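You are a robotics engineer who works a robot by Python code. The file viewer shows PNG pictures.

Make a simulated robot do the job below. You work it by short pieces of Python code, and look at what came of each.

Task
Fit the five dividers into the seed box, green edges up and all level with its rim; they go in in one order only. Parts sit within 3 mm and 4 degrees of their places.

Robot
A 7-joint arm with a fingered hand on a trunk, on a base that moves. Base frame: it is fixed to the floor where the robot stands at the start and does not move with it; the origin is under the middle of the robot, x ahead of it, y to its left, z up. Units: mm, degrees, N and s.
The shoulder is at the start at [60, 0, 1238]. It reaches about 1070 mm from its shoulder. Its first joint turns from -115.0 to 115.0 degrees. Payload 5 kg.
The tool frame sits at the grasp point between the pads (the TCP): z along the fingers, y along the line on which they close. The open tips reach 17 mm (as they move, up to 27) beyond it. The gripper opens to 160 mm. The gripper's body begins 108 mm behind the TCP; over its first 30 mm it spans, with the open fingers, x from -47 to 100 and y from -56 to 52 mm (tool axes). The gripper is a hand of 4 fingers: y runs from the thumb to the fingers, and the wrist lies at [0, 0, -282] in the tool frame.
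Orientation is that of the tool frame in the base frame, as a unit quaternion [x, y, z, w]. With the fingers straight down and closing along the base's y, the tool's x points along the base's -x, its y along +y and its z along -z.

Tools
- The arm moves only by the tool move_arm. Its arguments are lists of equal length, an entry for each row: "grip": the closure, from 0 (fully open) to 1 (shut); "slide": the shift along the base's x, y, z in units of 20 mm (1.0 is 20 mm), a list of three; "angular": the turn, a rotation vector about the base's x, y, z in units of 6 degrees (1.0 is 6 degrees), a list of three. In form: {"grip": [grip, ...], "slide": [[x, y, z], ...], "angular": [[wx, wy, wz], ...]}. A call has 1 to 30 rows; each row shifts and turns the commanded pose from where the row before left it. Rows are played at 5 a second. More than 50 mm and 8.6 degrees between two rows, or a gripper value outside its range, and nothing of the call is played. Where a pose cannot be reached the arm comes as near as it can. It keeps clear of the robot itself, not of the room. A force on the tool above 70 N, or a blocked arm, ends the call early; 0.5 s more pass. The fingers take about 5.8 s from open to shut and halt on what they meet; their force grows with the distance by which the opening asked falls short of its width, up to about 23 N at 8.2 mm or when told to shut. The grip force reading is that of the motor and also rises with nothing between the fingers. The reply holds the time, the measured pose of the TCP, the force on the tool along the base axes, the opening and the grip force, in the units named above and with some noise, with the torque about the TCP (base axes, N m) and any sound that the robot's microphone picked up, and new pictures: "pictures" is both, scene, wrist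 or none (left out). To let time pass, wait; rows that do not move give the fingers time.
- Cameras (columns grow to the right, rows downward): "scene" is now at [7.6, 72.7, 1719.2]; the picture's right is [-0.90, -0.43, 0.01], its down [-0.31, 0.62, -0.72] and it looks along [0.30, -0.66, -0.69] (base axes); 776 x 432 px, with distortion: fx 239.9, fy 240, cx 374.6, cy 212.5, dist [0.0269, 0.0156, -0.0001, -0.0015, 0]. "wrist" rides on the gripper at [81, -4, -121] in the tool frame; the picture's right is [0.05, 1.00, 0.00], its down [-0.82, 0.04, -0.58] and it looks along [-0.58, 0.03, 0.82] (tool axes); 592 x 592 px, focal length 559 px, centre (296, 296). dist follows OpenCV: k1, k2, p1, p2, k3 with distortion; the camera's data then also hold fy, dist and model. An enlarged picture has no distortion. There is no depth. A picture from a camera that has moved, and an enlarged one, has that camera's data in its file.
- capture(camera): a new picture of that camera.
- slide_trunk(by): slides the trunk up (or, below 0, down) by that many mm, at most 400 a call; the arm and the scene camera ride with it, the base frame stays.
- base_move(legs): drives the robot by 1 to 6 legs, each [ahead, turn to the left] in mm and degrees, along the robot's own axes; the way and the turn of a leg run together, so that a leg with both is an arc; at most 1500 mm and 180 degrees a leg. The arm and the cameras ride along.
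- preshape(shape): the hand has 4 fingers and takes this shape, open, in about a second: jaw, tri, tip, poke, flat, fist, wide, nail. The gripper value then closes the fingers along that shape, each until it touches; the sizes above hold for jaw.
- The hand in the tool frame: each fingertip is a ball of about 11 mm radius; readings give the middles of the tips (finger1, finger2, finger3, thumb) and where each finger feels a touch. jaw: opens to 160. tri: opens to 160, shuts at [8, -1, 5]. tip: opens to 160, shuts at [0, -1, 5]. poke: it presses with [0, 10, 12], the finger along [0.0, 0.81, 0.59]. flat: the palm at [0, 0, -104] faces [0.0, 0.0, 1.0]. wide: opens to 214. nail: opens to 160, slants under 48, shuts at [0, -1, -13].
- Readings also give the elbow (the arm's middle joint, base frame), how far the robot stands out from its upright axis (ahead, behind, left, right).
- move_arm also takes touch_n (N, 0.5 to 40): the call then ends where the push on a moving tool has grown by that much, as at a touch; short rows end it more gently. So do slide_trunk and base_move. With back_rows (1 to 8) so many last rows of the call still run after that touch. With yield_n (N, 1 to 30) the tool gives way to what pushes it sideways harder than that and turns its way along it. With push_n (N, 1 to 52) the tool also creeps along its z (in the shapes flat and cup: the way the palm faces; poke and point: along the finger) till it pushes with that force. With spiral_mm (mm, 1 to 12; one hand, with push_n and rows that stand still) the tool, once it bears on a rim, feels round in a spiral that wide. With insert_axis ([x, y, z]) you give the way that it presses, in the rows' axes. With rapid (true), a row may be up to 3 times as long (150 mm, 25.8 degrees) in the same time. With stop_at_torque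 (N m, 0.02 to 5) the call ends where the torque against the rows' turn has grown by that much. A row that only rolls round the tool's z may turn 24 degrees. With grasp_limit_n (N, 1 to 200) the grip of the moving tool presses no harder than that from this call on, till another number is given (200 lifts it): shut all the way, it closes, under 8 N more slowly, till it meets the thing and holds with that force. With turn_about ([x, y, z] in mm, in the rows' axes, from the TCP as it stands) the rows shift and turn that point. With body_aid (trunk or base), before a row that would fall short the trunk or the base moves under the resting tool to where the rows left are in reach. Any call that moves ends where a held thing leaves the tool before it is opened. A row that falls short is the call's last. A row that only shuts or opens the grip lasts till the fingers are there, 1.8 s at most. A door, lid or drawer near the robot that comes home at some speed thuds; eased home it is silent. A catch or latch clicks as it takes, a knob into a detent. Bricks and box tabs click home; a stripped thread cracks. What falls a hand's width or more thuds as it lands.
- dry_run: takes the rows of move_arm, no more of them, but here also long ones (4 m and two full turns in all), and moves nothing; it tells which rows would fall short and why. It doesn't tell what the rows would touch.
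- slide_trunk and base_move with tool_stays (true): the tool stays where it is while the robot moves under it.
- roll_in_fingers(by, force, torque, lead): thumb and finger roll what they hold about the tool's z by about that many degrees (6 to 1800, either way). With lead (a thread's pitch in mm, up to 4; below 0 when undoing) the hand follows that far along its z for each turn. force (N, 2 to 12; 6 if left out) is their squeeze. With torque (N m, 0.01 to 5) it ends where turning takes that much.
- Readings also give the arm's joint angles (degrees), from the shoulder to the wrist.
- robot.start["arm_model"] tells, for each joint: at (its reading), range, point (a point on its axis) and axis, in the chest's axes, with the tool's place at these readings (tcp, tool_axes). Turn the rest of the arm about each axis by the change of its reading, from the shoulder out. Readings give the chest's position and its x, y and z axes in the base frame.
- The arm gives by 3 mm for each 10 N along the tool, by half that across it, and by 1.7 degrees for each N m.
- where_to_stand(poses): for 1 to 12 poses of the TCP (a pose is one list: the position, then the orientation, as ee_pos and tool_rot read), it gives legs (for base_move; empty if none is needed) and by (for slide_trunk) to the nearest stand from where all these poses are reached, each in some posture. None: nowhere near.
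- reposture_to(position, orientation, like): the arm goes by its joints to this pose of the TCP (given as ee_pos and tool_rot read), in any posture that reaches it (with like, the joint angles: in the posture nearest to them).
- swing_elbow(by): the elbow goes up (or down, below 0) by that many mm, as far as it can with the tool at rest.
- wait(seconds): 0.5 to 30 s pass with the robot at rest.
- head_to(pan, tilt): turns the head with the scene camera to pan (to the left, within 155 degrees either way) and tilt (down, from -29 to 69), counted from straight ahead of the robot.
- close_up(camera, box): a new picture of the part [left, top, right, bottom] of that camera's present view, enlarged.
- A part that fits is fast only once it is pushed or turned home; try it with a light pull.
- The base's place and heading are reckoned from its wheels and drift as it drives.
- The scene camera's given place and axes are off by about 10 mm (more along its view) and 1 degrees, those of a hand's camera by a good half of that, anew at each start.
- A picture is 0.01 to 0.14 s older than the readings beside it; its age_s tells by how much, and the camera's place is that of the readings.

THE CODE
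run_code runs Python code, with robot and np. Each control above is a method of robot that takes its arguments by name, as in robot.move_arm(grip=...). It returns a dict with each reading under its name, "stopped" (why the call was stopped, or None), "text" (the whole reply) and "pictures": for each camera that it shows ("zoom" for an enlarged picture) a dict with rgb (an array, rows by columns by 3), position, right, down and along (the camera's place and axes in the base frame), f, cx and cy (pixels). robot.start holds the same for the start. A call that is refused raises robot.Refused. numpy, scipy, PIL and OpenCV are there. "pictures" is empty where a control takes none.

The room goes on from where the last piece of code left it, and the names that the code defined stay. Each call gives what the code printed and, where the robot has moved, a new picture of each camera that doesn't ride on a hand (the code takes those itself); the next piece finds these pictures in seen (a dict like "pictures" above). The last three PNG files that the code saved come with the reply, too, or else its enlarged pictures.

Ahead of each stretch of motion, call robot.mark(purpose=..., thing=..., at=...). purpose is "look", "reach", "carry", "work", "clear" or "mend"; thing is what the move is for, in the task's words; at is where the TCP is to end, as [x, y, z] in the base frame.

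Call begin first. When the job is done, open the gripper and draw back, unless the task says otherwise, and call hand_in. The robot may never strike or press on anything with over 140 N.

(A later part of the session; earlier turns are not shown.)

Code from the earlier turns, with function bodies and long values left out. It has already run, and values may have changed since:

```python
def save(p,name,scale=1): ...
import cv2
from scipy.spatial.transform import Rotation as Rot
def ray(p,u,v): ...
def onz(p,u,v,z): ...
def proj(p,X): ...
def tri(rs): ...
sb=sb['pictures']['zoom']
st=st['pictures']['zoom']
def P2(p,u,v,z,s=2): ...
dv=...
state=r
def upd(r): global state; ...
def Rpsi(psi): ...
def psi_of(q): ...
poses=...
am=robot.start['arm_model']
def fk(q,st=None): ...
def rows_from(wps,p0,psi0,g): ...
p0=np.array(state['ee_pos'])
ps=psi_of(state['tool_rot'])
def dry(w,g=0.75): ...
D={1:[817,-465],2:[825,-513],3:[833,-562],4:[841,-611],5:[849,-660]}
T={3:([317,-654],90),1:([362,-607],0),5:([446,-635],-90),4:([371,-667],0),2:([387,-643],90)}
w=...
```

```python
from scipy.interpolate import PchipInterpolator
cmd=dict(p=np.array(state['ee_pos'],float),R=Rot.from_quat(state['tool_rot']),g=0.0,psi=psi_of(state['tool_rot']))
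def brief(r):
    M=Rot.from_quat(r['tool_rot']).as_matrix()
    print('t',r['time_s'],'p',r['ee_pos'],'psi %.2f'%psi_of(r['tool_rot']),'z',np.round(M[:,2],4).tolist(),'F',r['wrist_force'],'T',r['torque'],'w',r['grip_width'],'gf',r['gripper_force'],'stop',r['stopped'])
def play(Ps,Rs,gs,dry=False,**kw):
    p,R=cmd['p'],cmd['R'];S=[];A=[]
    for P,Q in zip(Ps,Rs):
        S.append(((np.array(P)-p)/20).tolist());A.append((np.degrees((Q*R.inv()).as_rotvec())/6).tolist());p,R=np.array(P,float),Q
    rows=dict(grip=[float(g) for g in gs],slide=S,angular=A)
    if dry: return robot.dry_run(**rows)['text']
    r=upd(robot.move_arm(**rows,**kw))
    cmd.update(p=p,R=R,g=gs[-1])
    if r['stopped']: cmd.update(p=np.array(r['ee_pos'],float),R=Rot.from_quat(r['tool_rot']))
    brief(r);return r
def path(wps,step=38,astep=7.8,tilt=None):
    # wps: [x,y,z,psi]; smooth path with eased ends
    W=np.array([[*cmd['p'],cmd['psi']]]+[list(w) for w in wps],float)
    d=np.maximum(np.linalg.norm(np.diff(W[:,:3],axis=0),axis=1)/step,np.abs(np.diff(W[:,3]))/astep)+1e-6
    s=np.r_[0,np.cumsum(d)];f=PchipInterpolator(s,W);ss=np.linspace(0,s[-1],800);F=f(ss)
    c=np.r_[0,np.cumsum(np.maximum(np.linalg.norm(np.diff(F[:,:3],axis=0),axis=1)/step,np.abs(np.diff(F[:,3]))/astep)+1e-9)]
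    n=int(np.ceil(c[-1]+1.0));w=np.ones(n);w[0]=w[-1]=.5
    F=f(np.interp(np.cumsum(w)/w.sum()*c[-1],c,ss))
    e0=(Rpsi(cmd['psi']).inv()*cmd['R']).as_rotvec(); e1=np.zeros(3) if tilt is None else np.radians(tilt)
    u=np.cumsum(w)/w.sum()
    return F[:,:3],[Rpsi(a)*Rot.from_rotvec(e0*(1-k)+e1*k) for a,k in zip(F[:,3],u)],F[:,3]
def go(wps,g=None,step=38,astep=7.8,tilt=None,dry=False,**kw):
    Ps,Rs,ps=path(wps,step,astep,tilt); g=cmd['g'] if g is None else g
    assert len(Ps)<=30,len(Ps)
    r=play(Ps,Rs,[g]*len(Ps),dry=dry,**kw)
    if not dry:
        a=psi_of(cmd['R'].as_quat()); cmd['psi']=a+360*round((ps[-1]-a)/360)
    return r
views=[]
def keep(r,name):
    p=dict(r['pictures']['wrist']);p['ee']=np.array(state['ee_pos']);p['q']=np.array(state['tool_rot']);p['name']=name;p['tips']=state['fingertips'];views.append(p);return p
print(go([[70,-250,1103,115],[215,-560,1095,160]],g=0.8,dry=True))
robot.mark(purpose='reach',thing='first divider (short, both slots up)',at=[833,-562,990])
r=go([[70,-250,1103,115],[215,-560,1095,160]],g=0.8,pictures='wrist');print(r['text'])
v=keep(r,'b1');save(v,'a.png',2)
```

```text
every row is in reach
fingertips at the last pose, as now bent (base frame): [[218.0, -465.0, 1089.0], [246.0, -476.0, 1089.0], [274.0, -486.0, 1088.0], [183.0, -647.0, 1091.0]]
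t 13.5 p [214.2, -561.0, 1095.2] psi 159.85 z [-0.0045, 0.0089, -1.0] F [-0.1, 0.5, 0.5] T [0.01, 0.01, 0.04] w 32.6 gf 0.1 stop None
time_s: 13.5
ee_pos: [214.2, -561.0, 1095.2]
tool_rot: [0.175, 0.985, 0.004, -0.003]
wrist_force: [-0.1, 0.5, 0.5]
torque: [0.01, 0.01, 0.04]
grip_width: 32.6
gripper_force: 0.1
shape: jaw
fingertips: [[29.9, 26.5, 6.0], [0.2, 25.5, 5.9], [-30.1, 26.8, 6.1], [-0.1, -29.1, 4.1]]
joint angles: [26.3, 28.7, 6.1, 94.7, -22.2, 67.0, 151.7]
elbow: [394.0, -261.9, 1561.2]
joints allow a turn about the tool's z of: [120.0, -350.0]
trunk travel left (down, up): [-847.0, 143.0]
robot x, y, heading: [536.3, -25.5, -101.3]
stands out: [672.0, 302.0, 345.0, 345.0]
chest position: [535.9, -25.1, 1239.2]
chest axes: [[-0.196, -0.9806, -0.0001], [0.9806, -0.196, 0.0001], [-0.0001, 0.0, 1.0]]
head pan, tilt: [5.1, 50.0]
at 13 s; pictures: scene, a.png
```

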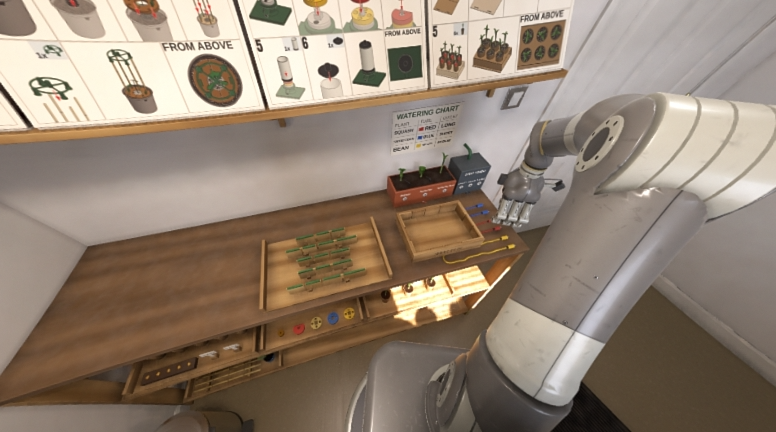

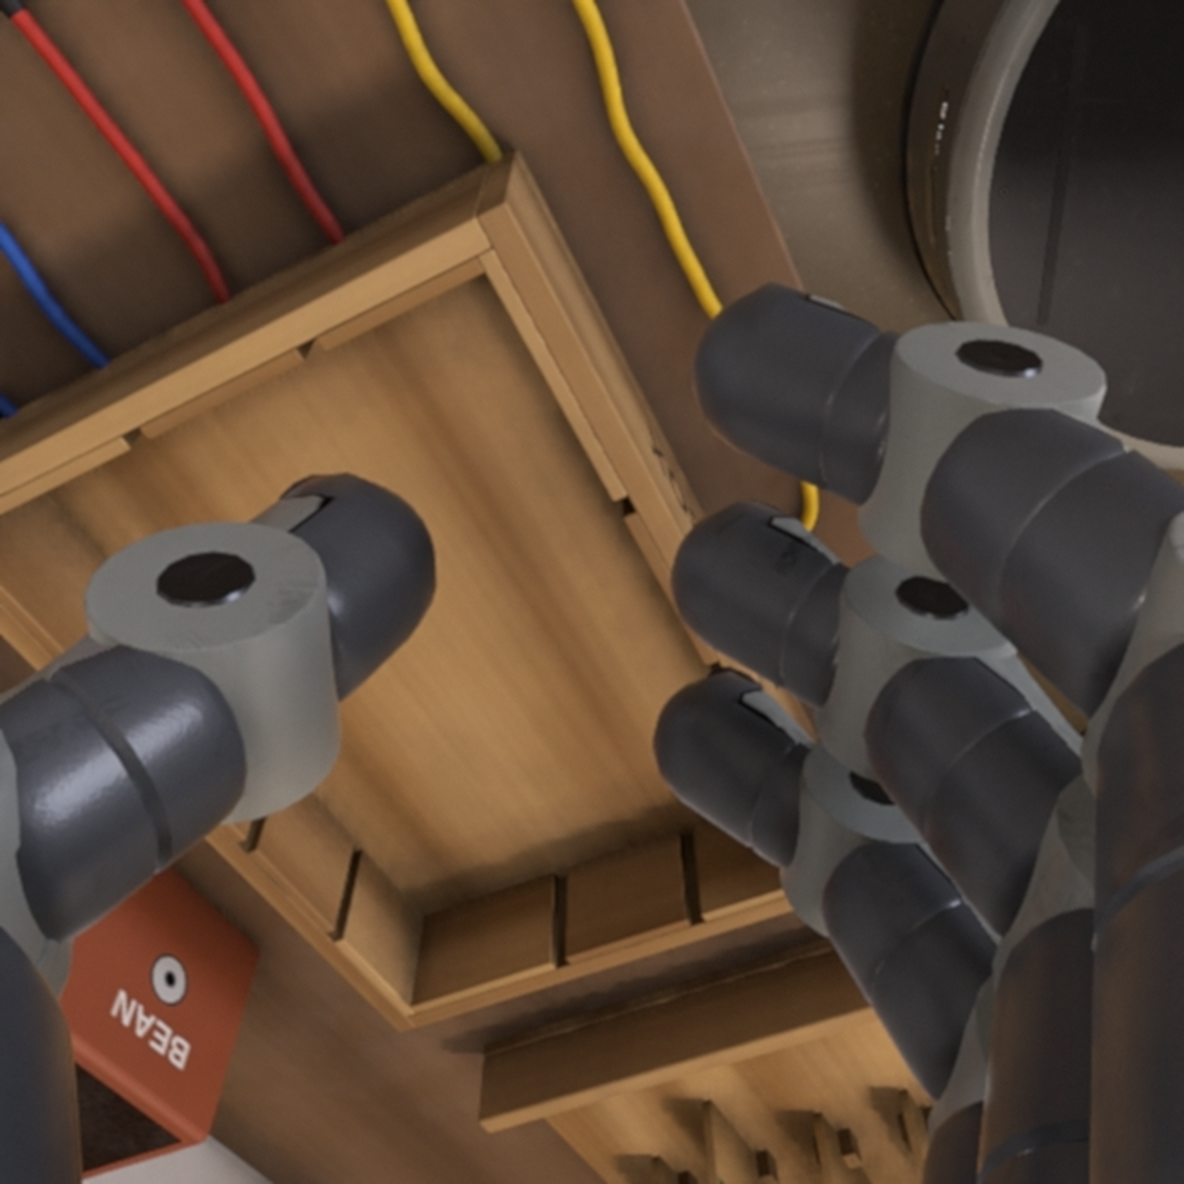

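```python
np.set_printoptions(precision=4)
for i in range(3):
    c=robot.capture(camera='wrist');p=c['pictures']['wrist'];print(c.keys(),p['position'],p['right'],p['down'],p['along'])
print(v['position'],v['right'],v['down'],v['along'])
M=Rot.from_quat(v['q']).as_matrix();print(M.T@(v['position']-v['ee']),M.T@v['right'],M.T@v['down'],M.T@v['along'])
def mosaic(name,n=3):
    # sharp whole wrist picture, made of enlarged tiles
    base=robot.capture(camera='wrist')['pictures']['wrist'];N=592*n
    out=np.zeros((N,N,3),np.float32);wt=np.zeros((N,N),np.float32)
    F=base['f']*n;c0=N/2
    s=592/n
    for i in range(n):
        for j in range(n):
            box=[max(0,int(j*s)-2),max(0,int(i*s)-2),min(592,int((j+1)*s)+3),min(592,int((i+1)*s)+3)]
            z=robot.close_up(camera='wrist',box=box)['pictures']['zoom'];k=F/z['f']
            A=np.array([[k,0,c0-k*z['cx']],[0,k,c0-k*z['cy']]])
            out+=cv2.warpAffine(z['rgb'].astype(np.float32),A,(N,N));wt+=cv2.warpAffine(np.ones(z['rgb'].shape[:2],np.float32),A,(N,N))
    p=dict(base);p.update(rgb=np.clip(out/np.maximum(wt,1e-3)[...,None],0,255).astype(np.uint8),f=F,cx=c0,cy=c0,ee=np.array(state['ee_pos']),q=np.array(state['tool_rot']),name=name,tips=state['fingertips'],cmdp=cmd['p'].copy(),cmdR=cmd['R'])
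    V[name]=p;return p
V={}
m=mosaic('b1');save(m,'a.png')
z=robot.close_up(camera='wrist',box=[0,0,148,148])['pictures']['zoom'];print(z['f'],z['cx'],z['cy'],z['rgb'].shape)
z=robot.close_up(camera='wrist',box=[222,222,370,370])['pictures']['zoom'];print(z['f'],z['cx'],z['cy'],z['rgb'].shape)
save(robot.close_up(camera='scene',box=[470,160,580,235])['pictures']['zoom'],'b.png',2)
```

```text
dict_keys(['stopped', 'text', 'taken', 'pictures']) [ 136.  -539.1 1215.6] [0.2936 0.956  0.0061] [ 0.7819 -0.2438  0.5738] [ 0.55   -0.1637 -0.8189]
dict_keys(['stopped', 'text', 'taken', 'pictures']) [ 136.  -539.1 1215.6] [0.2936 0.956  0.0061] [ 0.7819 -0.2438  0.5738] [ 0.55   -0.1637 -0.8189]
dict_keys(['stopped', 'text', 'taken', 'pictures']) [ 136.  -539.1 1215.6] [0.2936 0.956  0.0061] [ 0.7819 -0.2438  0.5738] [ 0.55   -0.1637 -0.8189]
[ 136.  -539.1 1215.6] [0.2936 0.956  0.0061] [ 0.7819 -0.2438  0.5738] [ 0.55   -0.1637 -0.8189]
[  81.8353   -5.557  -119.8462] [0.0537 0.9986 0.0011] [-0.8138  0.0444 -0.5795] [-0.5787  0.0302  0.8149]
2237.4 1184.0 1184.0 (592, 592, 3)
2237.4 296.0 296.0 (592, 592, 3)
at 13 s; pictures: a.png, b.png
```

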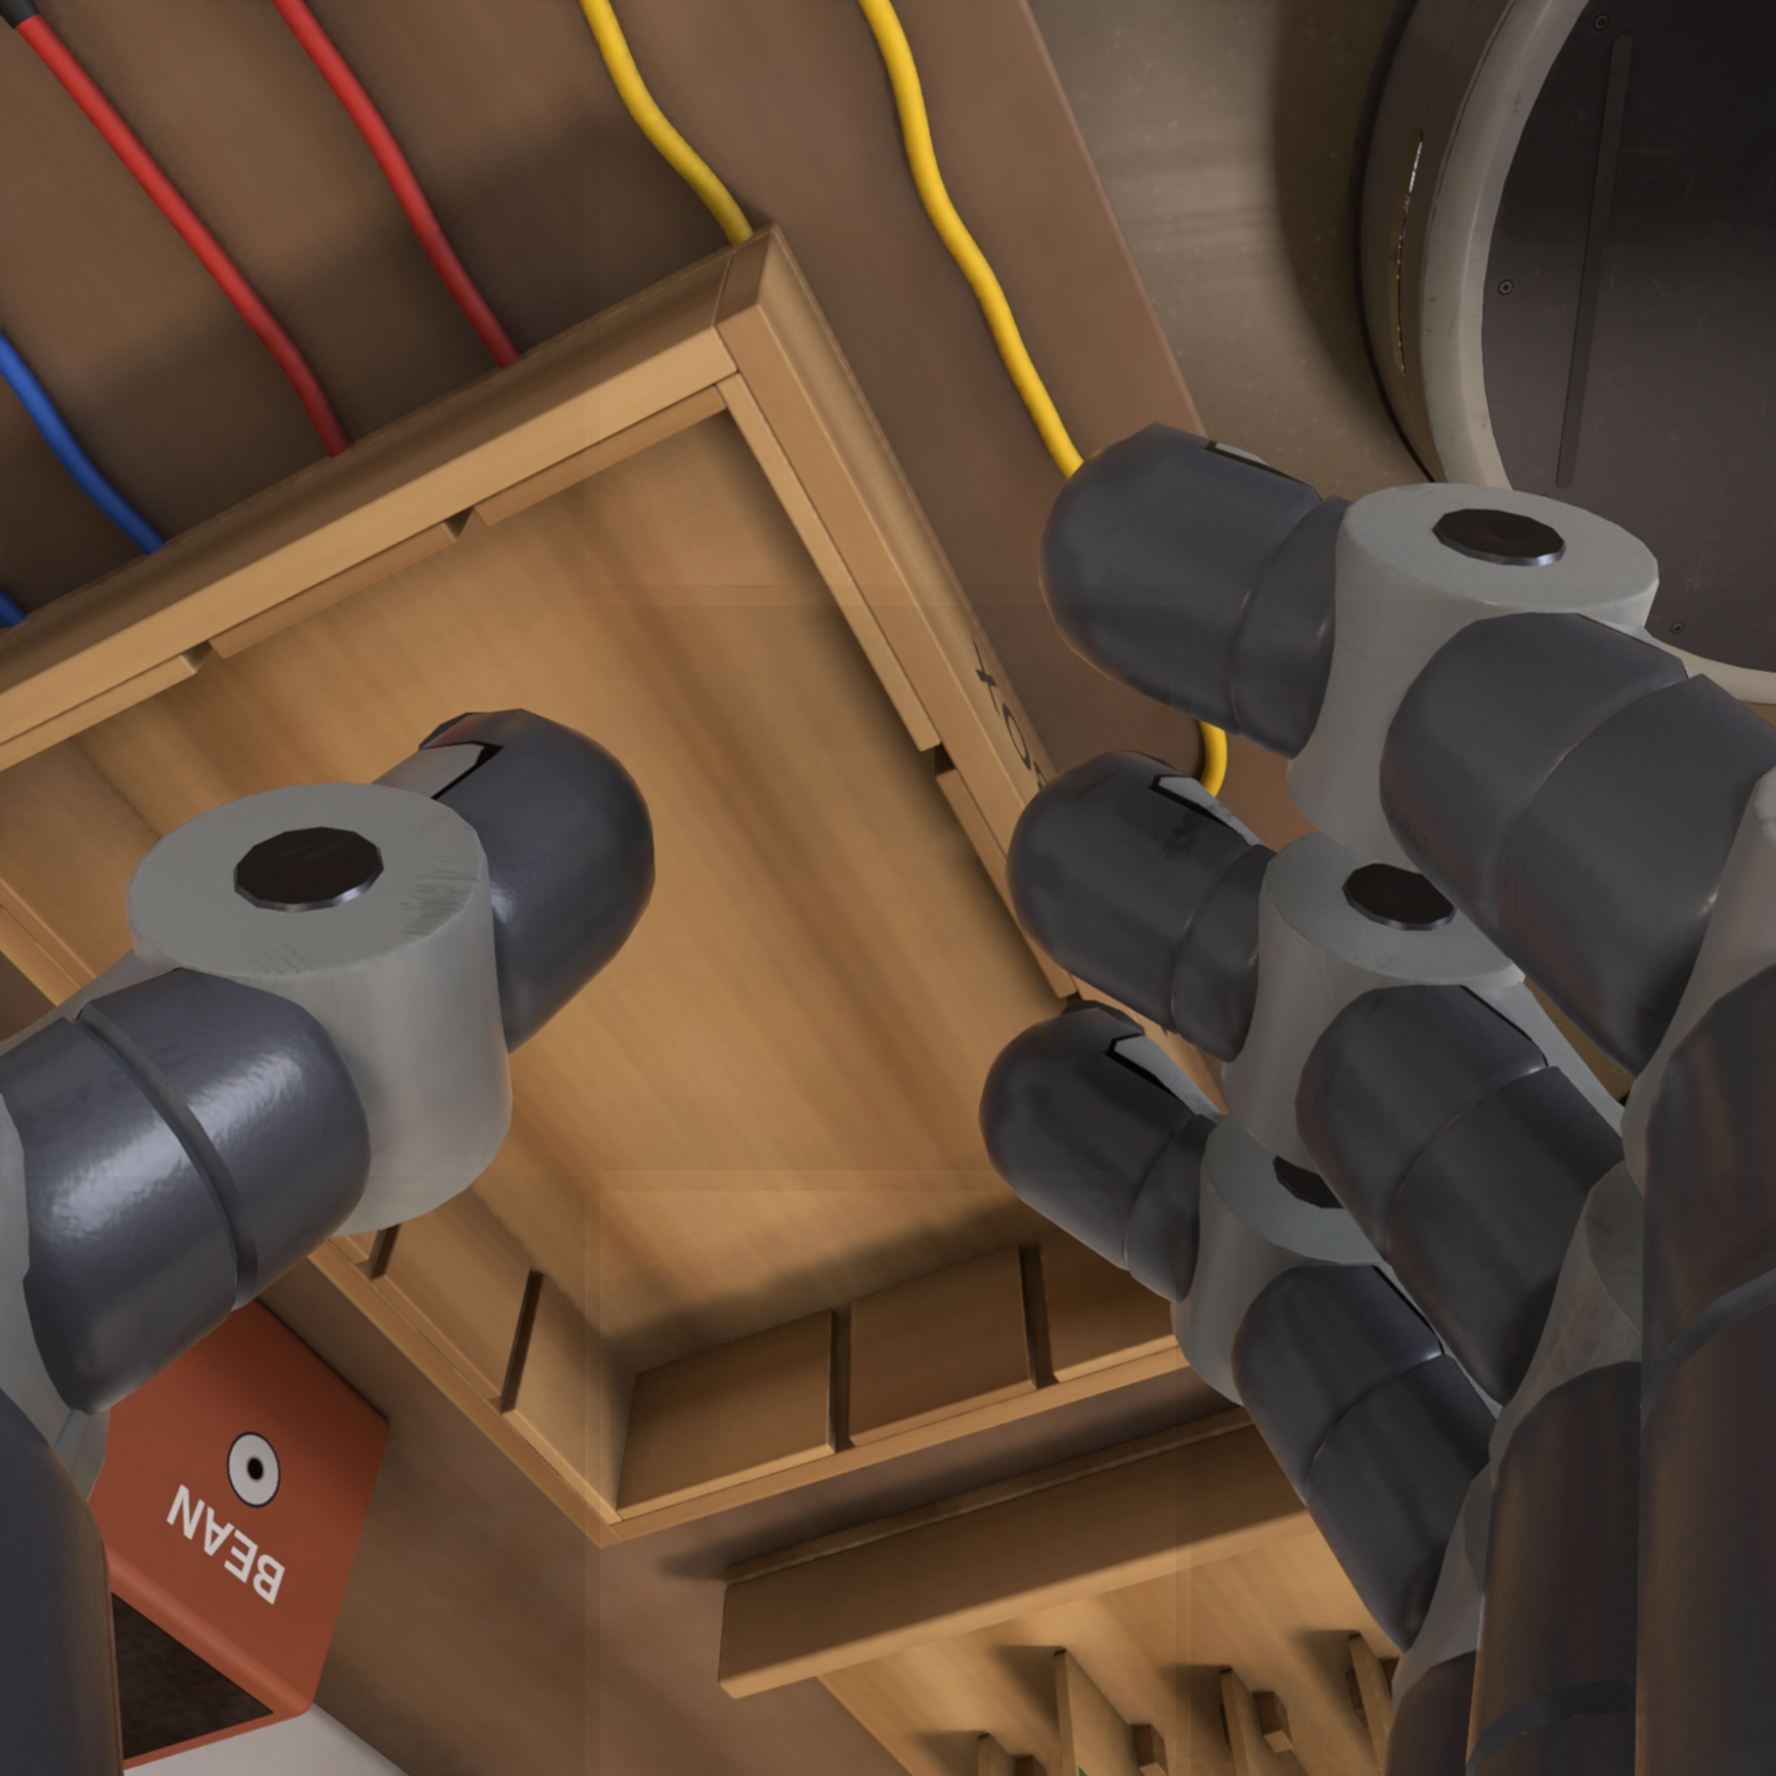

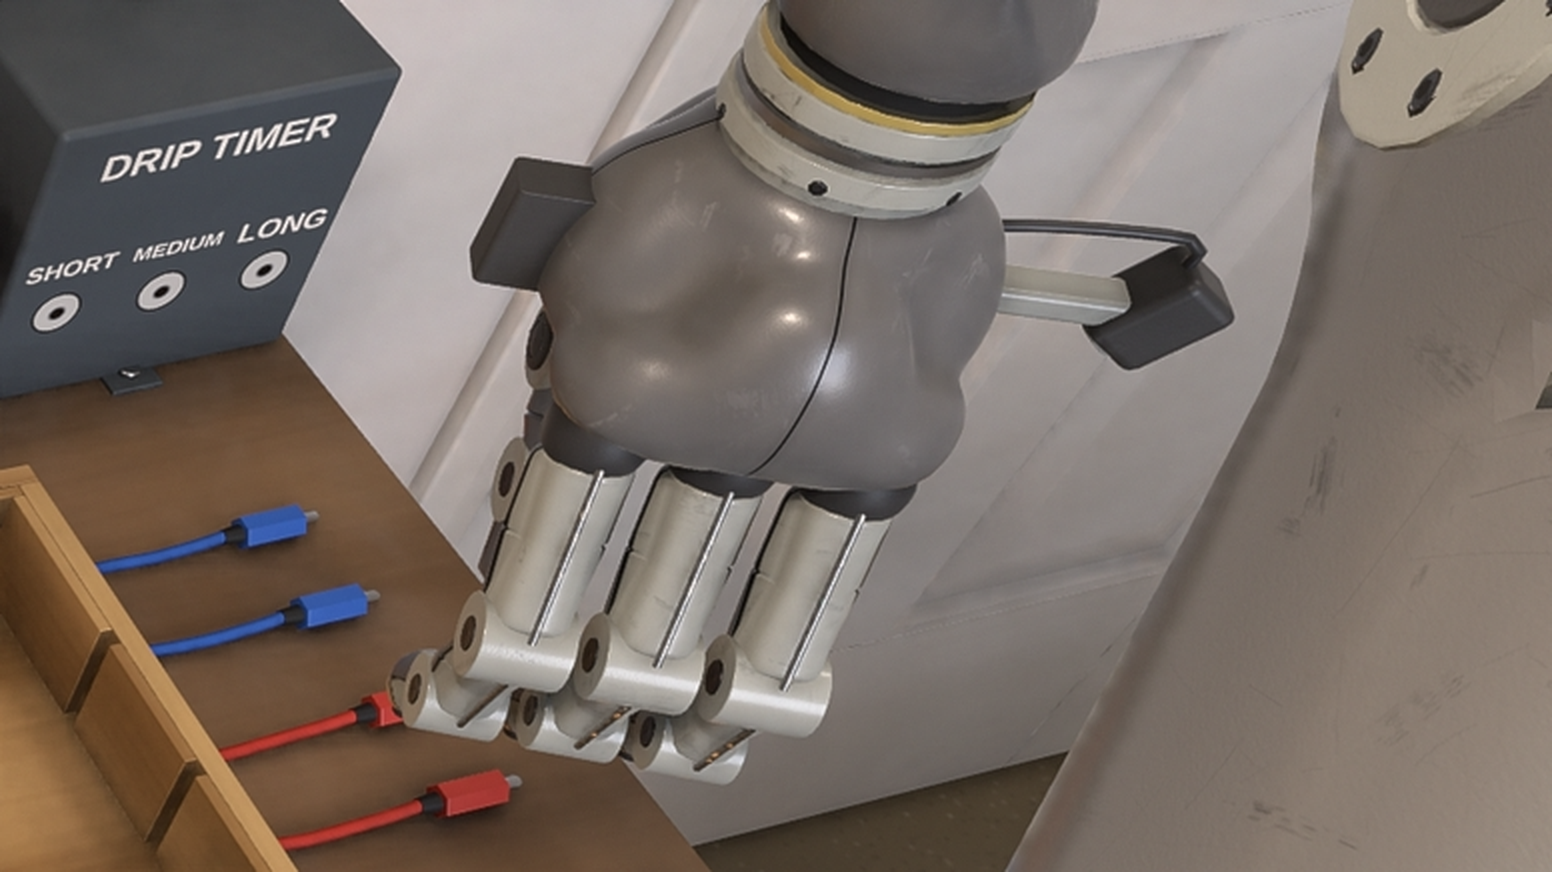

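```python
r=go([[375,-625,1075,255]],g=0.8)
m=mosaic('b2');save(m,'a.png')
r=go([[540,-615,1055,350]],g=0.8);print(r['joint angles'],r['elbow'])
m=mosaic('b3');save(m,'b.png')
for v in V.values():
    M=Rot.from_quat(v['q']).as_matrix();print(M.T@(v['position']-v['ee']),M.T@v['right'],M.T@v['along'])
```

```text
t 16.7 p [374.4, -626.4, 1074.8] psi -105.27 z [-0.0012, 0.0016, -1.0] F [-0.1, -0.2, 0.2] T [-0.01, 0.0, -0.01] w 32.6 gf 0.0 stop None
t 20.0 p [538.5, -614.3, 1057.6] psi -10.10 z [0.0, -0.0, -1.0] F [0.8, 0.0, 0.2] T [0.01, 0.01, -0.03] w 32.6 gf 0.0 stop None
[23.6, 34.9, 47.1, 104.5, -48.2, 63.9, 18.5] [409.6, -301.2, 1540.7]
[  81.8353   -5.557  -119.8462] [0.0537 0.9986 0.0011] [-0.5787  0.0302  0.8149]
[  81.637    -4.0015 -121.4057] [0.0528 0.9986 0.0015] [-0.5758  0.0291  0.817 ]
[  81.9827   -2.2089 -119.8   ] [0.0532 0.9986 0.0019] [-0.5762  0.0292  0.8168]
at 20 s; pictures: scene, a.png, b.png
```

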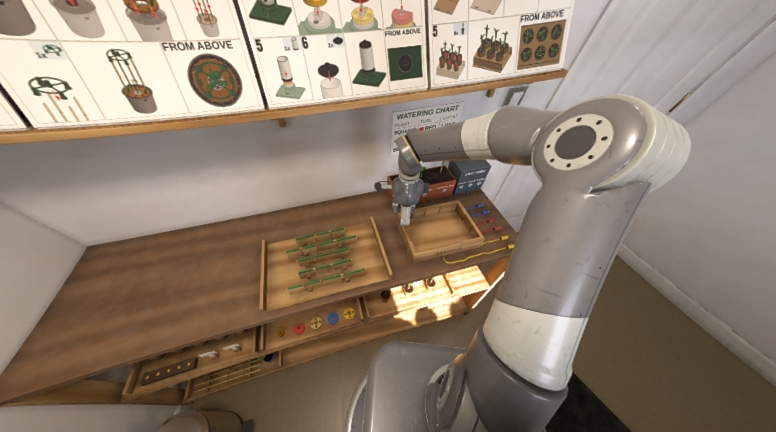

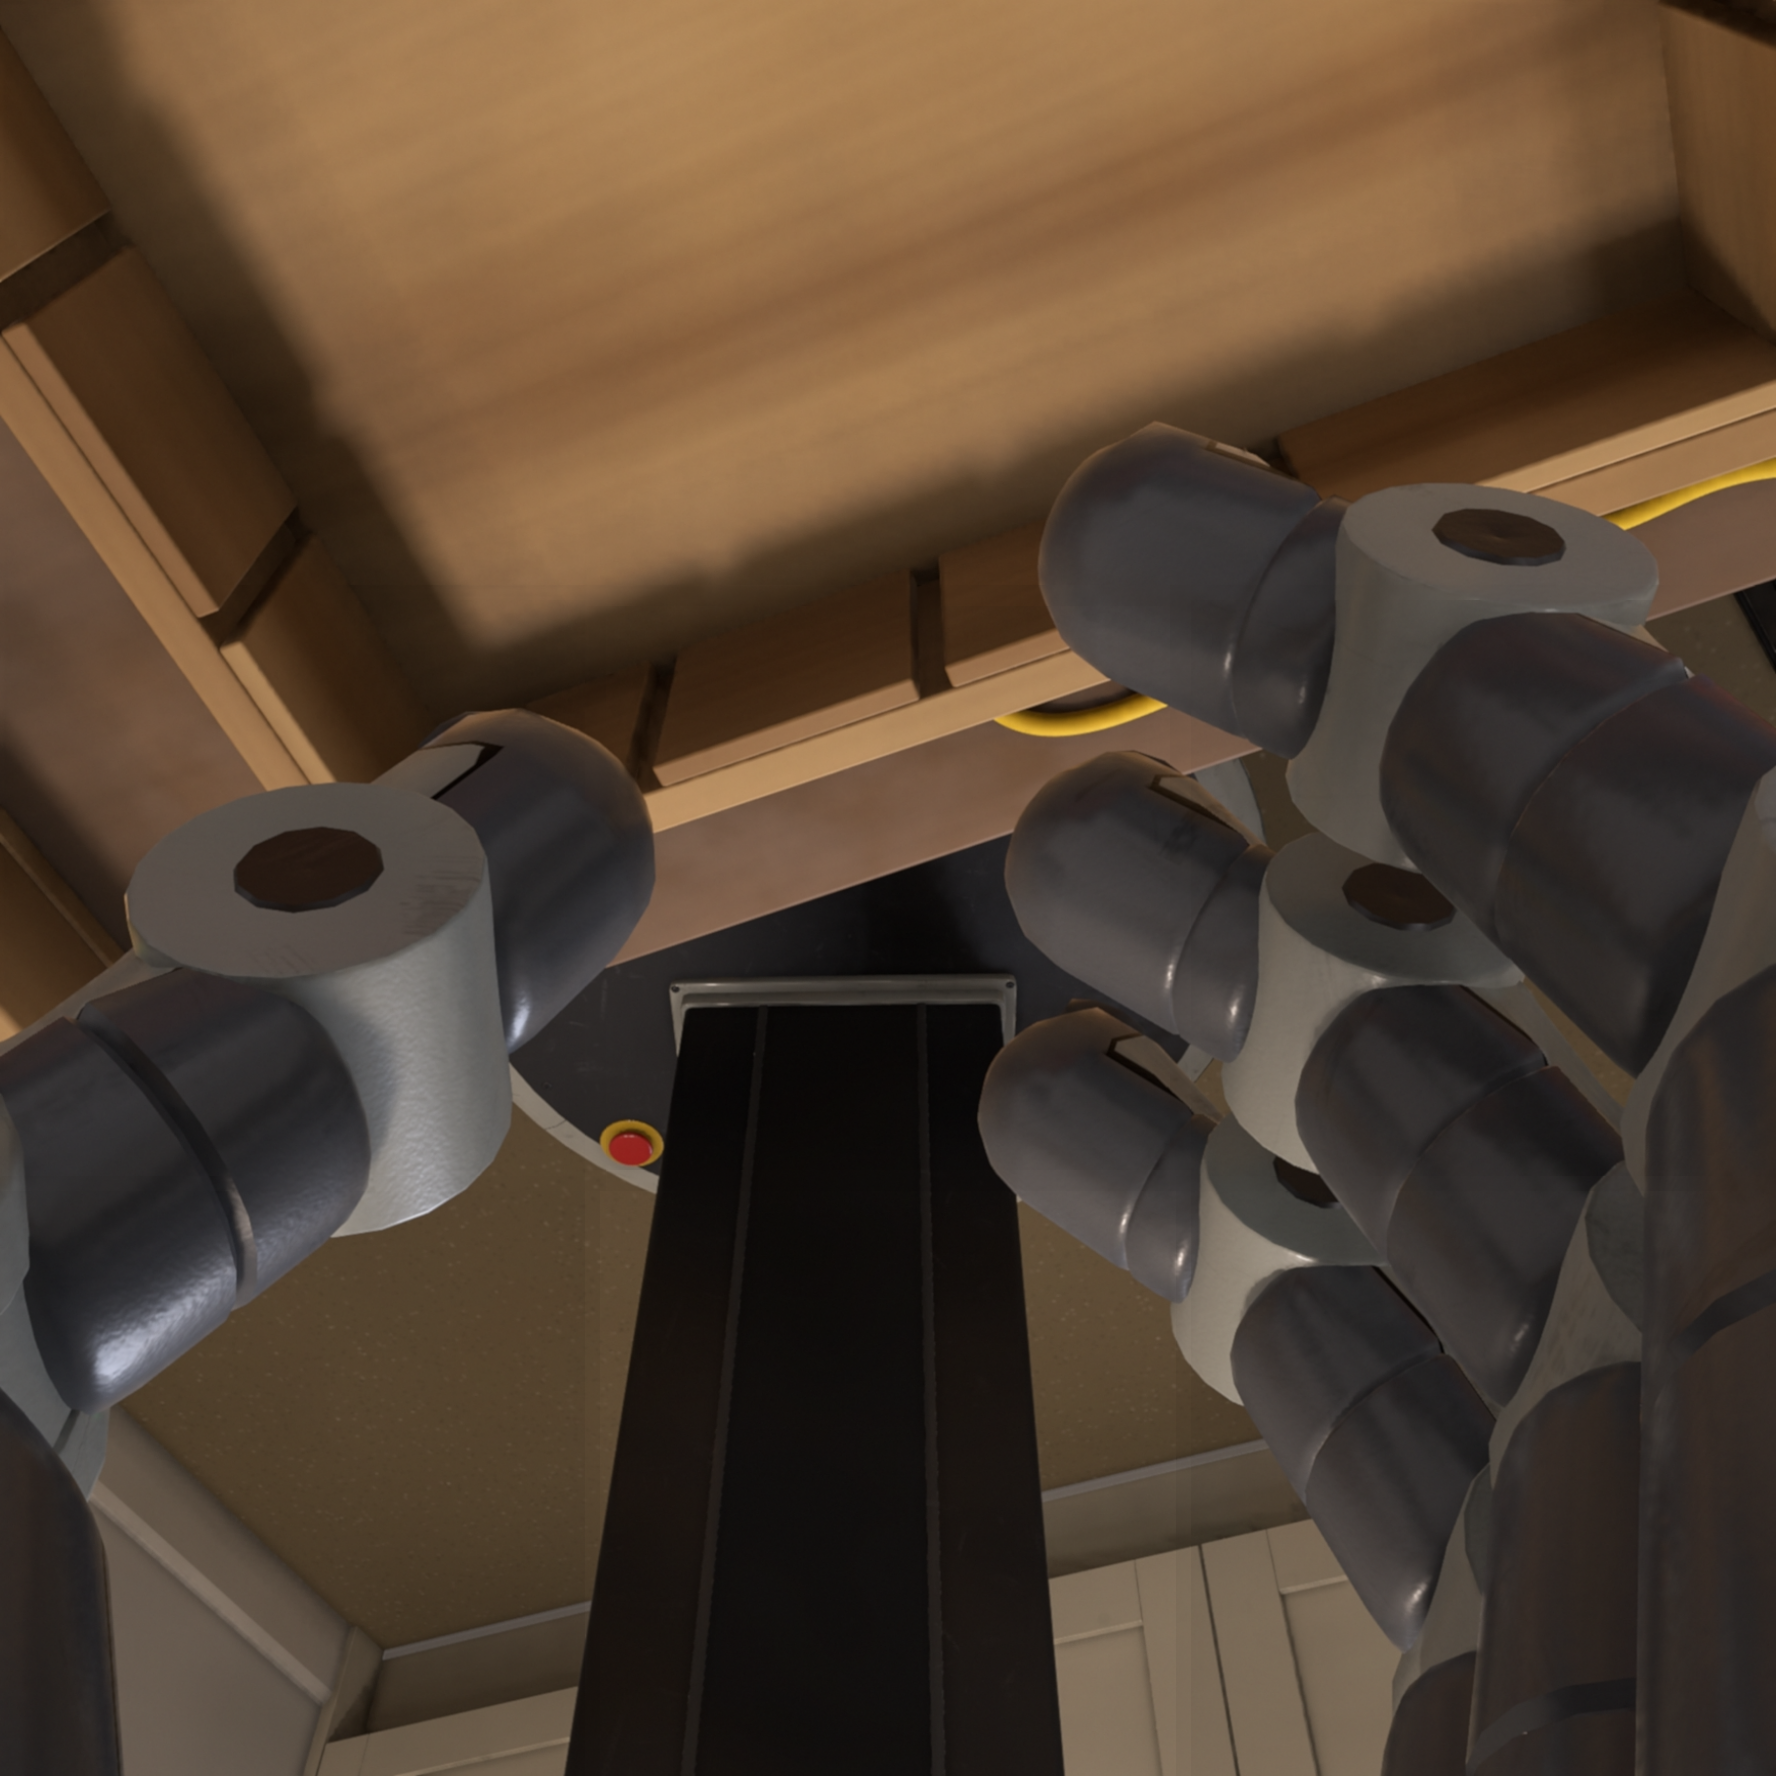

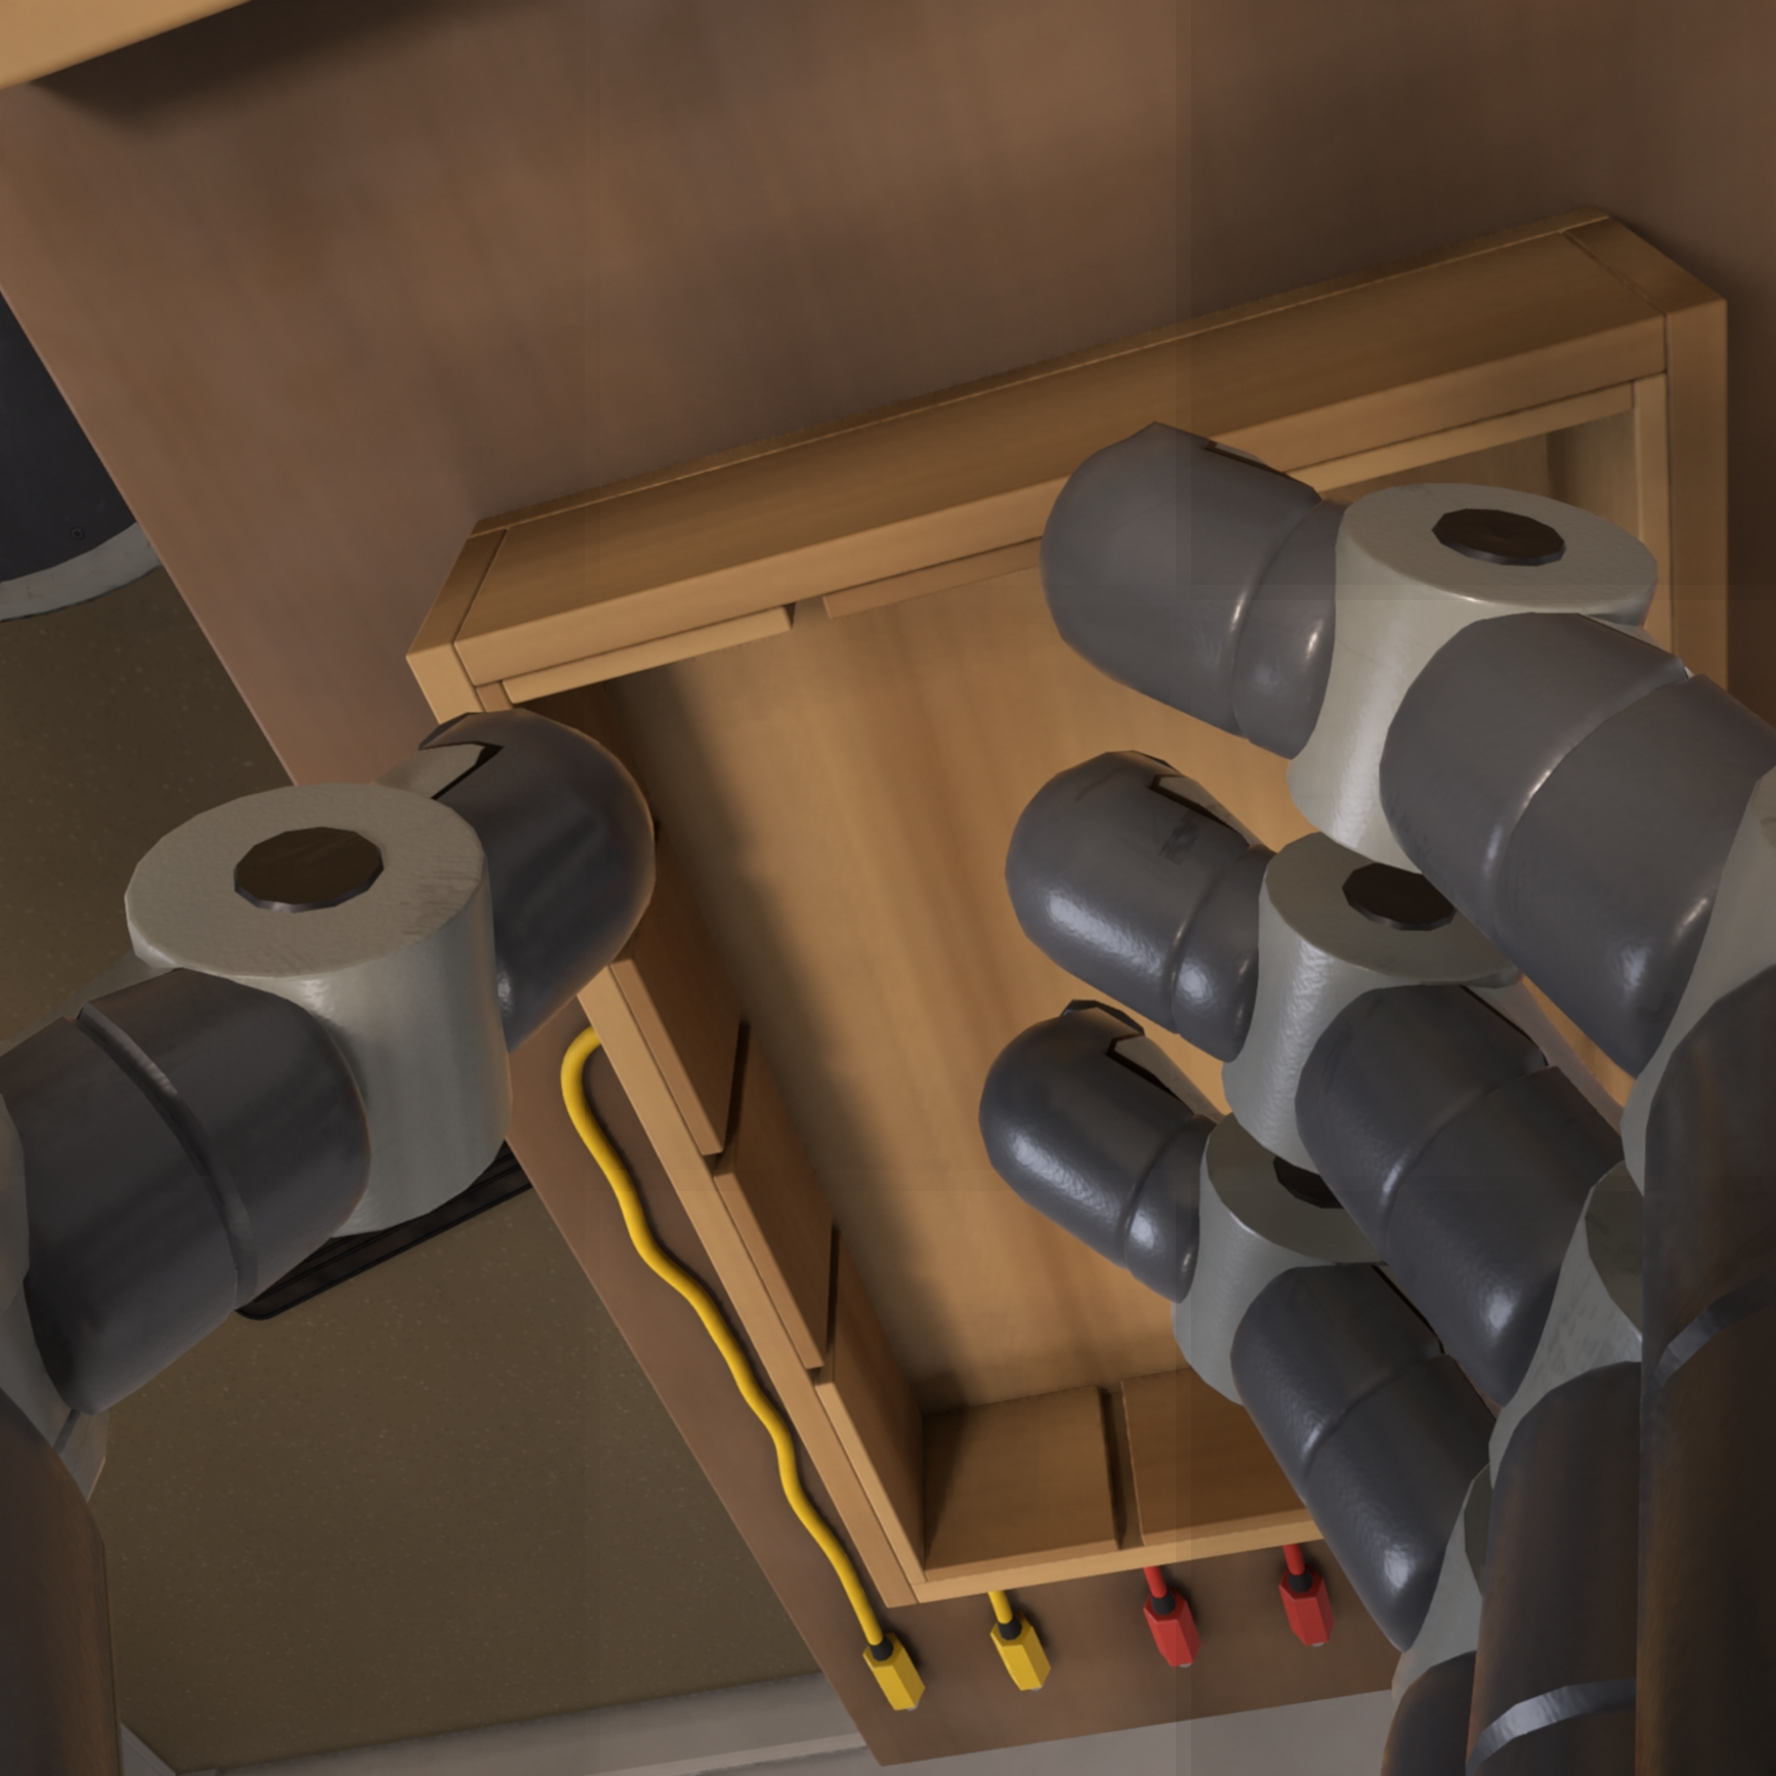

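```python
from scipy.optimize import least_squares
obs={'b1':[("-L-t,W+t,0",760,306),("-L-t,W,0",715,326),("-L,W,0",738,372),("-L,W-d,0",719,382),("-L,F+g,0",473,506),("-L+d,F+g,0",487,526),("-L,F-g,0",443,522),("-L+d,F-g,0",455,541),("-L,K+g,0",208,640),("-L+d,K+g,0",224,658),("-L,K-g,0",179,655),("-L+d,K-g,0",194,672),("C-g,W,0",940,743),("C-g,W-d,0",921,750),("C+g,W,0",952,767),("C+g,W-d,0",936,775),("L-d,K-g,0",828,1443),("L,K-g,0",832,1452),("L,K+g,0",854,1446),("L-d,K-g,-H",833,1309),("L-d,F-g,0",1032,1379),("L,F-g,0",1036,1388),("L,F+g,0",1057,1382),("L-d,F-g,-H",1018,1246),("A-g,-W+d,0",503,1398),("A+g,-W+d,0",514,1410),("A-g,-W+d,-H",530,1268),("A+g,-W+d,-H",542,1277),("L+t,-W-t,0",603,1547)],
'b2':[("L,F-g,0",199,617),("L-d,F-g,0",218,611),("L,F+g,0",221,648),("L-d,F+g,0",241,641),("L-d,F-g,-H",297,506),("L-d,F+g,-H",315,533),("L,K+g,0",3,331),("L-d,K+g,0",23,323),("A-g,W,0",661,786),("A-g,W-d,0",652,767),("A-g,W-d,-H",677,654),("B+g,W,0",918,698),("B+g,W-d,0",911,679),("B-g,W,0",952,687),("B-g,W-d,0",945,668),("B+g,W-d,-H",910,569),("B-g,W-d,-H",939,559)],
'b3':[("L+t,W+t,0",407,657),("L+t,W,0",455,644),("L,W,0",474,686),("L,W-d,0",502,680),("L+t,-W-t,0",1726,300),("L+t,-W,0",1665,315),("L,-W,0",1666,373),("L,-W+d,0",1632,381),("L,F+g,0",786,604),("L-d,F+g,0",790,628),("L,F-g,0",823,595),("L-d,F-g,0",829,619),("A-g,W-d,0",632,960),("A-g,W,0",610,964),("B+g,W,0",704,1155),("B+g,W-d,0",722,1151),("B-g,W,0",714,1175),("B-g,W-d,0",732,1171),("C+g,W,0",807,1368),("C+g,W-d,0",822,1365),("C-g,W,0",815,1384),("C-g,W-d,0",831,1381),("-L-t,W+t,0",889,1607),("-L+d,F+g,0",1116,1540),("-L+d,F-g,0",1141,1536),("-L+d,F+g,-H",1098,1386),("-L+d,F-g,-H",1122,1381),("L+t,W+t,-H",470,537),("L+t,-W-t,-H",1609,217)]}
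BN=['L','W','t','d','g','H','A','B','C','F','K'];B0=[138,98,10,5.5,4,50,79,20,-51,39,-22]
def camR(p): return Rot.from_matrix(np.stack([p['right'],p['down'],p['along']],1))
def pj(p,o,R,X):
    Y=R.inv().apply(np.atleast_2d(X)-o);return np.stack([p['cx']+p['f']*Y[:,0]/Y[:,2],p['cy']+p['f']*Y[:,1]/Y[:,2]],1)
def bpts(names,B): return np.array([eval(n,{},B) for n in names],float)
def Rz(a): return Rot.from_euler('z',a,degrees=True)
def rv(x): return Rot.from_rotvec(np.radians(x))
c_nom=np.array([81,-4,-121.]);Rc_nom=Rot.from_quat(V['b2']['q']).inv()*camR(V['b2'])
def toolpose(p,src):
    if src=='ee': return p['ee'],Rot.from_quat(p['q'])
    if src=='cmd': return p['cmdp'],p['cmdR']
    R=camR(p)*Rc_nom.inv();return p['position']-R.apply(c_nom),R
for src in ('cam','ee'):
  def res(x):
    B=dict(zip(BN,x[:11]));out=[]
    for i,(k,ob) in enumerate(obs.items()):
        p=V[k];t,R=toolpose(p,src);e=x[21+6*i:27+6*i];t=t+e[:3];R=rv(e[3:])*R
        X=Rz(x[14]).apply(bpts([o[0] for o in ob],B))+x[11:14]
        out.append(((pj(p,t+R.apply(c_nom+x[15:18]),R*rv(x[18:21])*Rc_nom,X)-np.array([o[1:] for o in ob]))/1.0).ravel())
        out.append(e/np.array([.3]*3+[.07]*3))
    out+= [x[15:18]/5,x[18:21]/.6]
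    return np.concatenate(out)
  s=least_squares(res,np.r_[B0,367,-646,915,8.3,np.zeros(6+18)],loss='soft_l1',f_scale=2)
  sd=np.sqrt(np.diag(np.linalg.inv(s.jac.T@s.jac)))
  np.set_printoptions(precision=2)
  print(src,s.cost,dict(zip(BN,np.round(s.x[:11],2).tolist())));print(s.x[11:15],sd[11:15]);print(c_nom+s.x[15:18],s.x[18:21],sd[15:21]);print(s.x[21:].reshape(-1,6))
  if src=='cam': sol=s.x.copy()
```

```text
cam 106.69147364877196 {'L': 140.31, 'W': 100.07, 't': 8.87, 'd': 4.3, 'g': 3.33, 'H': 48.83, 'A': 80.62, 'B': 20.27, 'C': -52.26, 'F': 40.14, 'K': -22.12}
[ 371.06 -662.5   917.64    8.93] [0.37 0.44 5.1  0.2 ]
[  86.22    0.43 -120.96] [0.09 0.07 0.18] [0.93 0.95 5.   0.08 0.07 0.21]
[[ 0.07  0.01  0.09  0.11 -0.03 -0.05]
 [-0.06 -0.07  0.27 -0.03 -0.04  0.02]
 [-0.    0.06 -0.4   0.06  0.01  0.02]]
ee 113.7101926206721 {'L': 138.82, 'W': 99.03, 't': 8.78, 'd': 4.25, 'g': 3.29, 'H': 48.31, 'A': 79.78, 'B': 20.1, 'C': -51.62, 'F': 39.73, 'K': -21.9}
[ 371.24 -660.35  921.23    8.96] [0.37 0.44 5.13 0.2 ]
[  84.44    0.62 -121.02] [0.08 0.   0.13] [0.96 0.95 5.   0.08 0.07 0.21]
[[ 0.07  0.01 -0.02  0.11 -0.1  -0.04]
 [-0.06 -0.07  0.93 -0.04 -0.05  0.01]
 [-0.    0.06 -0.82  0.06 -0.03  0.03]]
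at 20 s; pictures: none, as the robot has not moved
```

```python
for k,p in V.items():
    t,R=toolpose(p,'cam');print(k,t-p['cmdp'],np.degrees((R*p['cmdR'].inv()).as_rotvec()),p['ee']-p['cmdp'],np.degrees((Rot.from_quat(p['q'])*p['cmdR'].inv()).as_rotvec()),p['tips'])
Rc=rv(sol[18:21])*Rc_nom;p=V['b3']
sil={0:[(1040,570),(1048,515),(1075,470),(1110,443),(1050,620),(1080,660)],1:[(1007,870),(1016,825),(1045,782),(1085,758),(1015,915),(1040,950)],2:[(980,1110),(987,1070),(1012,1038),(1050,1017),(988,1150),(1012,1185)],3:[(655,860),(650,810),(625,768),(580,733),(645,905),(620,945)]}
def res(x):
    out=[]
    for i,pts in sil.items():
        for u,v in pts:
            d=Rc.apply([(u-888)/p['f'],(v-888)/p['f'],1]);d/=np.linalg.norm(d)
            out.append(np.linalg.norm(np.cross(np.array(p['tips'][i])-x[:3],d))-(x[3] if i<3 else x[4]))
    return np.r_[out,(x[3]-11)*1,(x[4]-12.5)*1]
s=least_squares(res,[85,0,-120,11,12.5]);print(s.x,s.fun,np.sqrt(np.diag(np.linalg.inv(s.jac.T@s.jac)))*.3)
B=dict(zip(BN,sol[:11]));boxp=sol[11:14].copy();boxa=sol[14]
def b2w(X): return Rz(boxa).apply(X)+boxp
def w2b(X): return Rz(-boxa).apply(np.array(X)-boxp)
so=[("L+t,-W-t,0",217,216),("-L-t,-W-t,0",1019,52),("-L-t,W+t,0",1348,549),("L+t,W+t,0",441,762),("A,-W,0",418,197),("B,-W,0",583,162),("C,-W,0",778,122),("L+t,W+t,-H",421,850),("-L-t,W+t,-H",1292,638),("-L+d,K-g,0",1099,235),("-L+d,F-g,0",1191,379),("-L+d,F-g,-H",1148,464),("-L+d,K-g,-H",1059,323),("L,W,0",456,734),("-L,W,0",1306,533),("L,-W,0",249,228)]
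X=b2w(bpts([o[0] for o in so],B));uv=(np.array([o[1:] for o in so])+.5)/2-.5
def res(x): return np.r_[(pj(sb,sb['position']+x[:3],rv(x[3:])*camR(sb),X)-uv).ravel()/.5,x[:3]/10,x[3:]/1]
s=least_squares(res,np.zeros(6));print(s.x,s.fun);scx=s.x
def sfix(p):
    p=dict(p);M=(rv(scx[3:])*camR(p)).as_matrix();p.update(position=p['position']+scx[:3],right=M[:,0],down=M[:,1],along=M[:,2]);return p
for Z in (914,917.6):
  for k,v in dv.items():
    Q=[P2(sfix(st),*q,Z) for q in v]; d=Q[0]-Q[-1]
    print(k,(Q[0]+Q[-1])/2,np.degrees(np.arctan2(d[1],d[0])),[float(round(np.linalg.norm(q-Q[0]),1)) for q in Q])
```

```text
b1 [-1.66 -2.18 -0.66] [ 0.48  0.05 -0.1 ] [-0.8 -1.   0.2] [ 0.51  0.26 -0.15] [[29.9, 26.5, 6.0], [0.2, 25.5, 5.9], [-30.1, 26.8, 6.1], [-0.1, -29.1, 4.1]]
b2 [-0.77 -2.02  0.2 ] [ 0.09  0.07 -0.27] [-0.6 -1.4 -0.2] [ 0.09  0.07 -0.27] [[29.9, 26.5, 6.0], [0.2, 25.5, 5.9], [-30.1, 26.8, 6.1], [-0.1, -29.1, 4.1]]
b3 [-0.92 -1.22  1.45] [ 0.02  0.03 -0.08] [-1.5  0.7  2.6] [ 0.   0.  -0.1] [[29.9, 26.5, 6.0], [0.2, 25.5, 5.9], [-30.1, 26.8, 6.1], [-0.1, -29.1, 4.1]]
[  85.3     0.74 -120.01   10.79   12.68] [ 0.25  0.38  0.4   0.26  0.3   0.06 -0.75 -0.79 -0.6  -0.43 -0.51 -0.48  0.54  0.65  0.25 -0.24  0.4   0.1   0.07  0.29  0.11 -0.14 -0.02 -0.13 -0.21  0.18] [0.46 0.21 0.72 0.18 0.2 ]
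[-3.8  -7.4  18.95  0.25 -0.32  0.75] [-1.01 -0.24  0.72 -0.42 -1.34  2.17 -0.52  3.05 -2.18 -1.06 -1.48 -0.09 -1.2  -0.2   0.47 -5.5   2.33 -3.    0.49  0.34  1.02  0.12 -0.56  1.74  0.73  0.87
  2.16 -1.06  0.02  1.09  0.03  2.2  -0.38 -0.74  1.89  0.25 -0.32  0.75]
1 [ 826.27 -475.86  914.  ] 9.560763581983931 [0.0, 59.9, 120.7, 193.3, 281.0]
2 [ 834.74 -525.37  914.  ] 9.686897087162528 [0.0, 59.2, 122.2, 199.7]
3 [ 843.39 -574.99  914.  ] 9.454934378705216 [0.0, 59.9, 122.4, 199.8]
4 [ 852.   -625.01  914.  ] 9.5849204479538 [0.0, 59.4, 120.5, 193.1, 280.5]
5 [ 860.63 -674.58  914.  ] 9.583007872759604 [0.0, 77.7, 140.6, 199.8]
1 [ 825.66 -474.15  917.6 ] 9.560763581983924 [0.0, 59.7, 120.1, 192.4, 279.7]
2 [ 834.09 -523.44  917.6 ] 9.686897087162516 [0.0, 59.0, 121.7, 198.8]
3 [ 842.7  -572.84  917.6 ] 9.454934378705216 [0.0, 59.7, 121.9, 198.9]
4 [ 851.27 -622.64  917.6 ] 9.584920447953799 [0.0, 59.2, 120.0, 192.2, 279.3]
5 [ 859.86 -671.99  917.6 ] 9.58300787275965 [0.0, 77.4, 140.0, 198.9]
at 20 s; pictures: none, as the robot has not moved
```

```python
c_true=np.array([85.8,0.6,-120.0]);boxp[2]-=0.96
def wfix(p):
    t,R=toolpose(p,'cam');p=dict(p);M=(R*Rc).as_matrix();p.update(position=t+R.apply(c_true),right=M[:,0],down=M[:,1],along=M[:,2],t=t,R=R);return p
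cmd['p']=cmd['p']+np.array([-1.0,-1.7,0.5])
def ux(a): return np.array([np.cos(np.radians(a)),np.sin(np.radians(a)),0])
g3=np.array([842.7,-572.8,0])-5*ux(9.5)
robot.mark(purpose='reach',thing='first divider (short, both slots up)',at=[float(g3[0]),float(g3[1]),911])
print(go([[760,-586,1015,368],[g3[0],g3[1],965,369.5]],g=0.86,dry=True))
r=go([[760,-586,1015,368],[g3[0],g3[1],965,369.5]],g=0.86);print(r['joint angles'],r['elbow'],r['fingertips'])
def rep(p):
    t,R=toolpose(p,'cam');print(p['name'],'true',t,'err',t-p['cmdp'],np.degrees((R*p['cmdR'].inv()).as_rotvec()),'ee-true',p['ee']-t)
m=mosaic('d3a');save(m,'a.png');rep(m)
save(robot.close_up(camera='scene',box=[265,215,385,298])['pictures']['zoom'],'b.png',2)
```

```text
every row is in reach
fingertips at the last pose, as now bent (base frame): [[872.0, -592.0, 960.0], [843.0, -597.0, 960.0], [813.0, -602.0, 960.0], [834.0, -543.0, 962.0]]
t 22.4 p [837.7, -571.1, 964.2] psi 9.29 z [-0.004, -0.0003, -1.0] F [0.7, -0.2, 0.6] T [-0.03, 0.0, -0.01] w 21.8 gf 0.0 stop None
[-12.7, 49.9, 44.1, 96.4, -59.1, 60.7, 37.4] [562.6, -397.3, 1467.0] [[29.8, 22.2, 5.8], [-0.4, 21.6, 5.4], [-29.7, 21.4, 6.8], [-0.1, -24.3, 3.4]]
d3a true [ 836.14 -570.98  962.76] err [-1.63  2.64 -2.24] [-0.14  0.16 -0.3 ] ee-true [ 1.56 -0.12  1.44]
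at 22 s; pictures: scene, a.png, b.png
```

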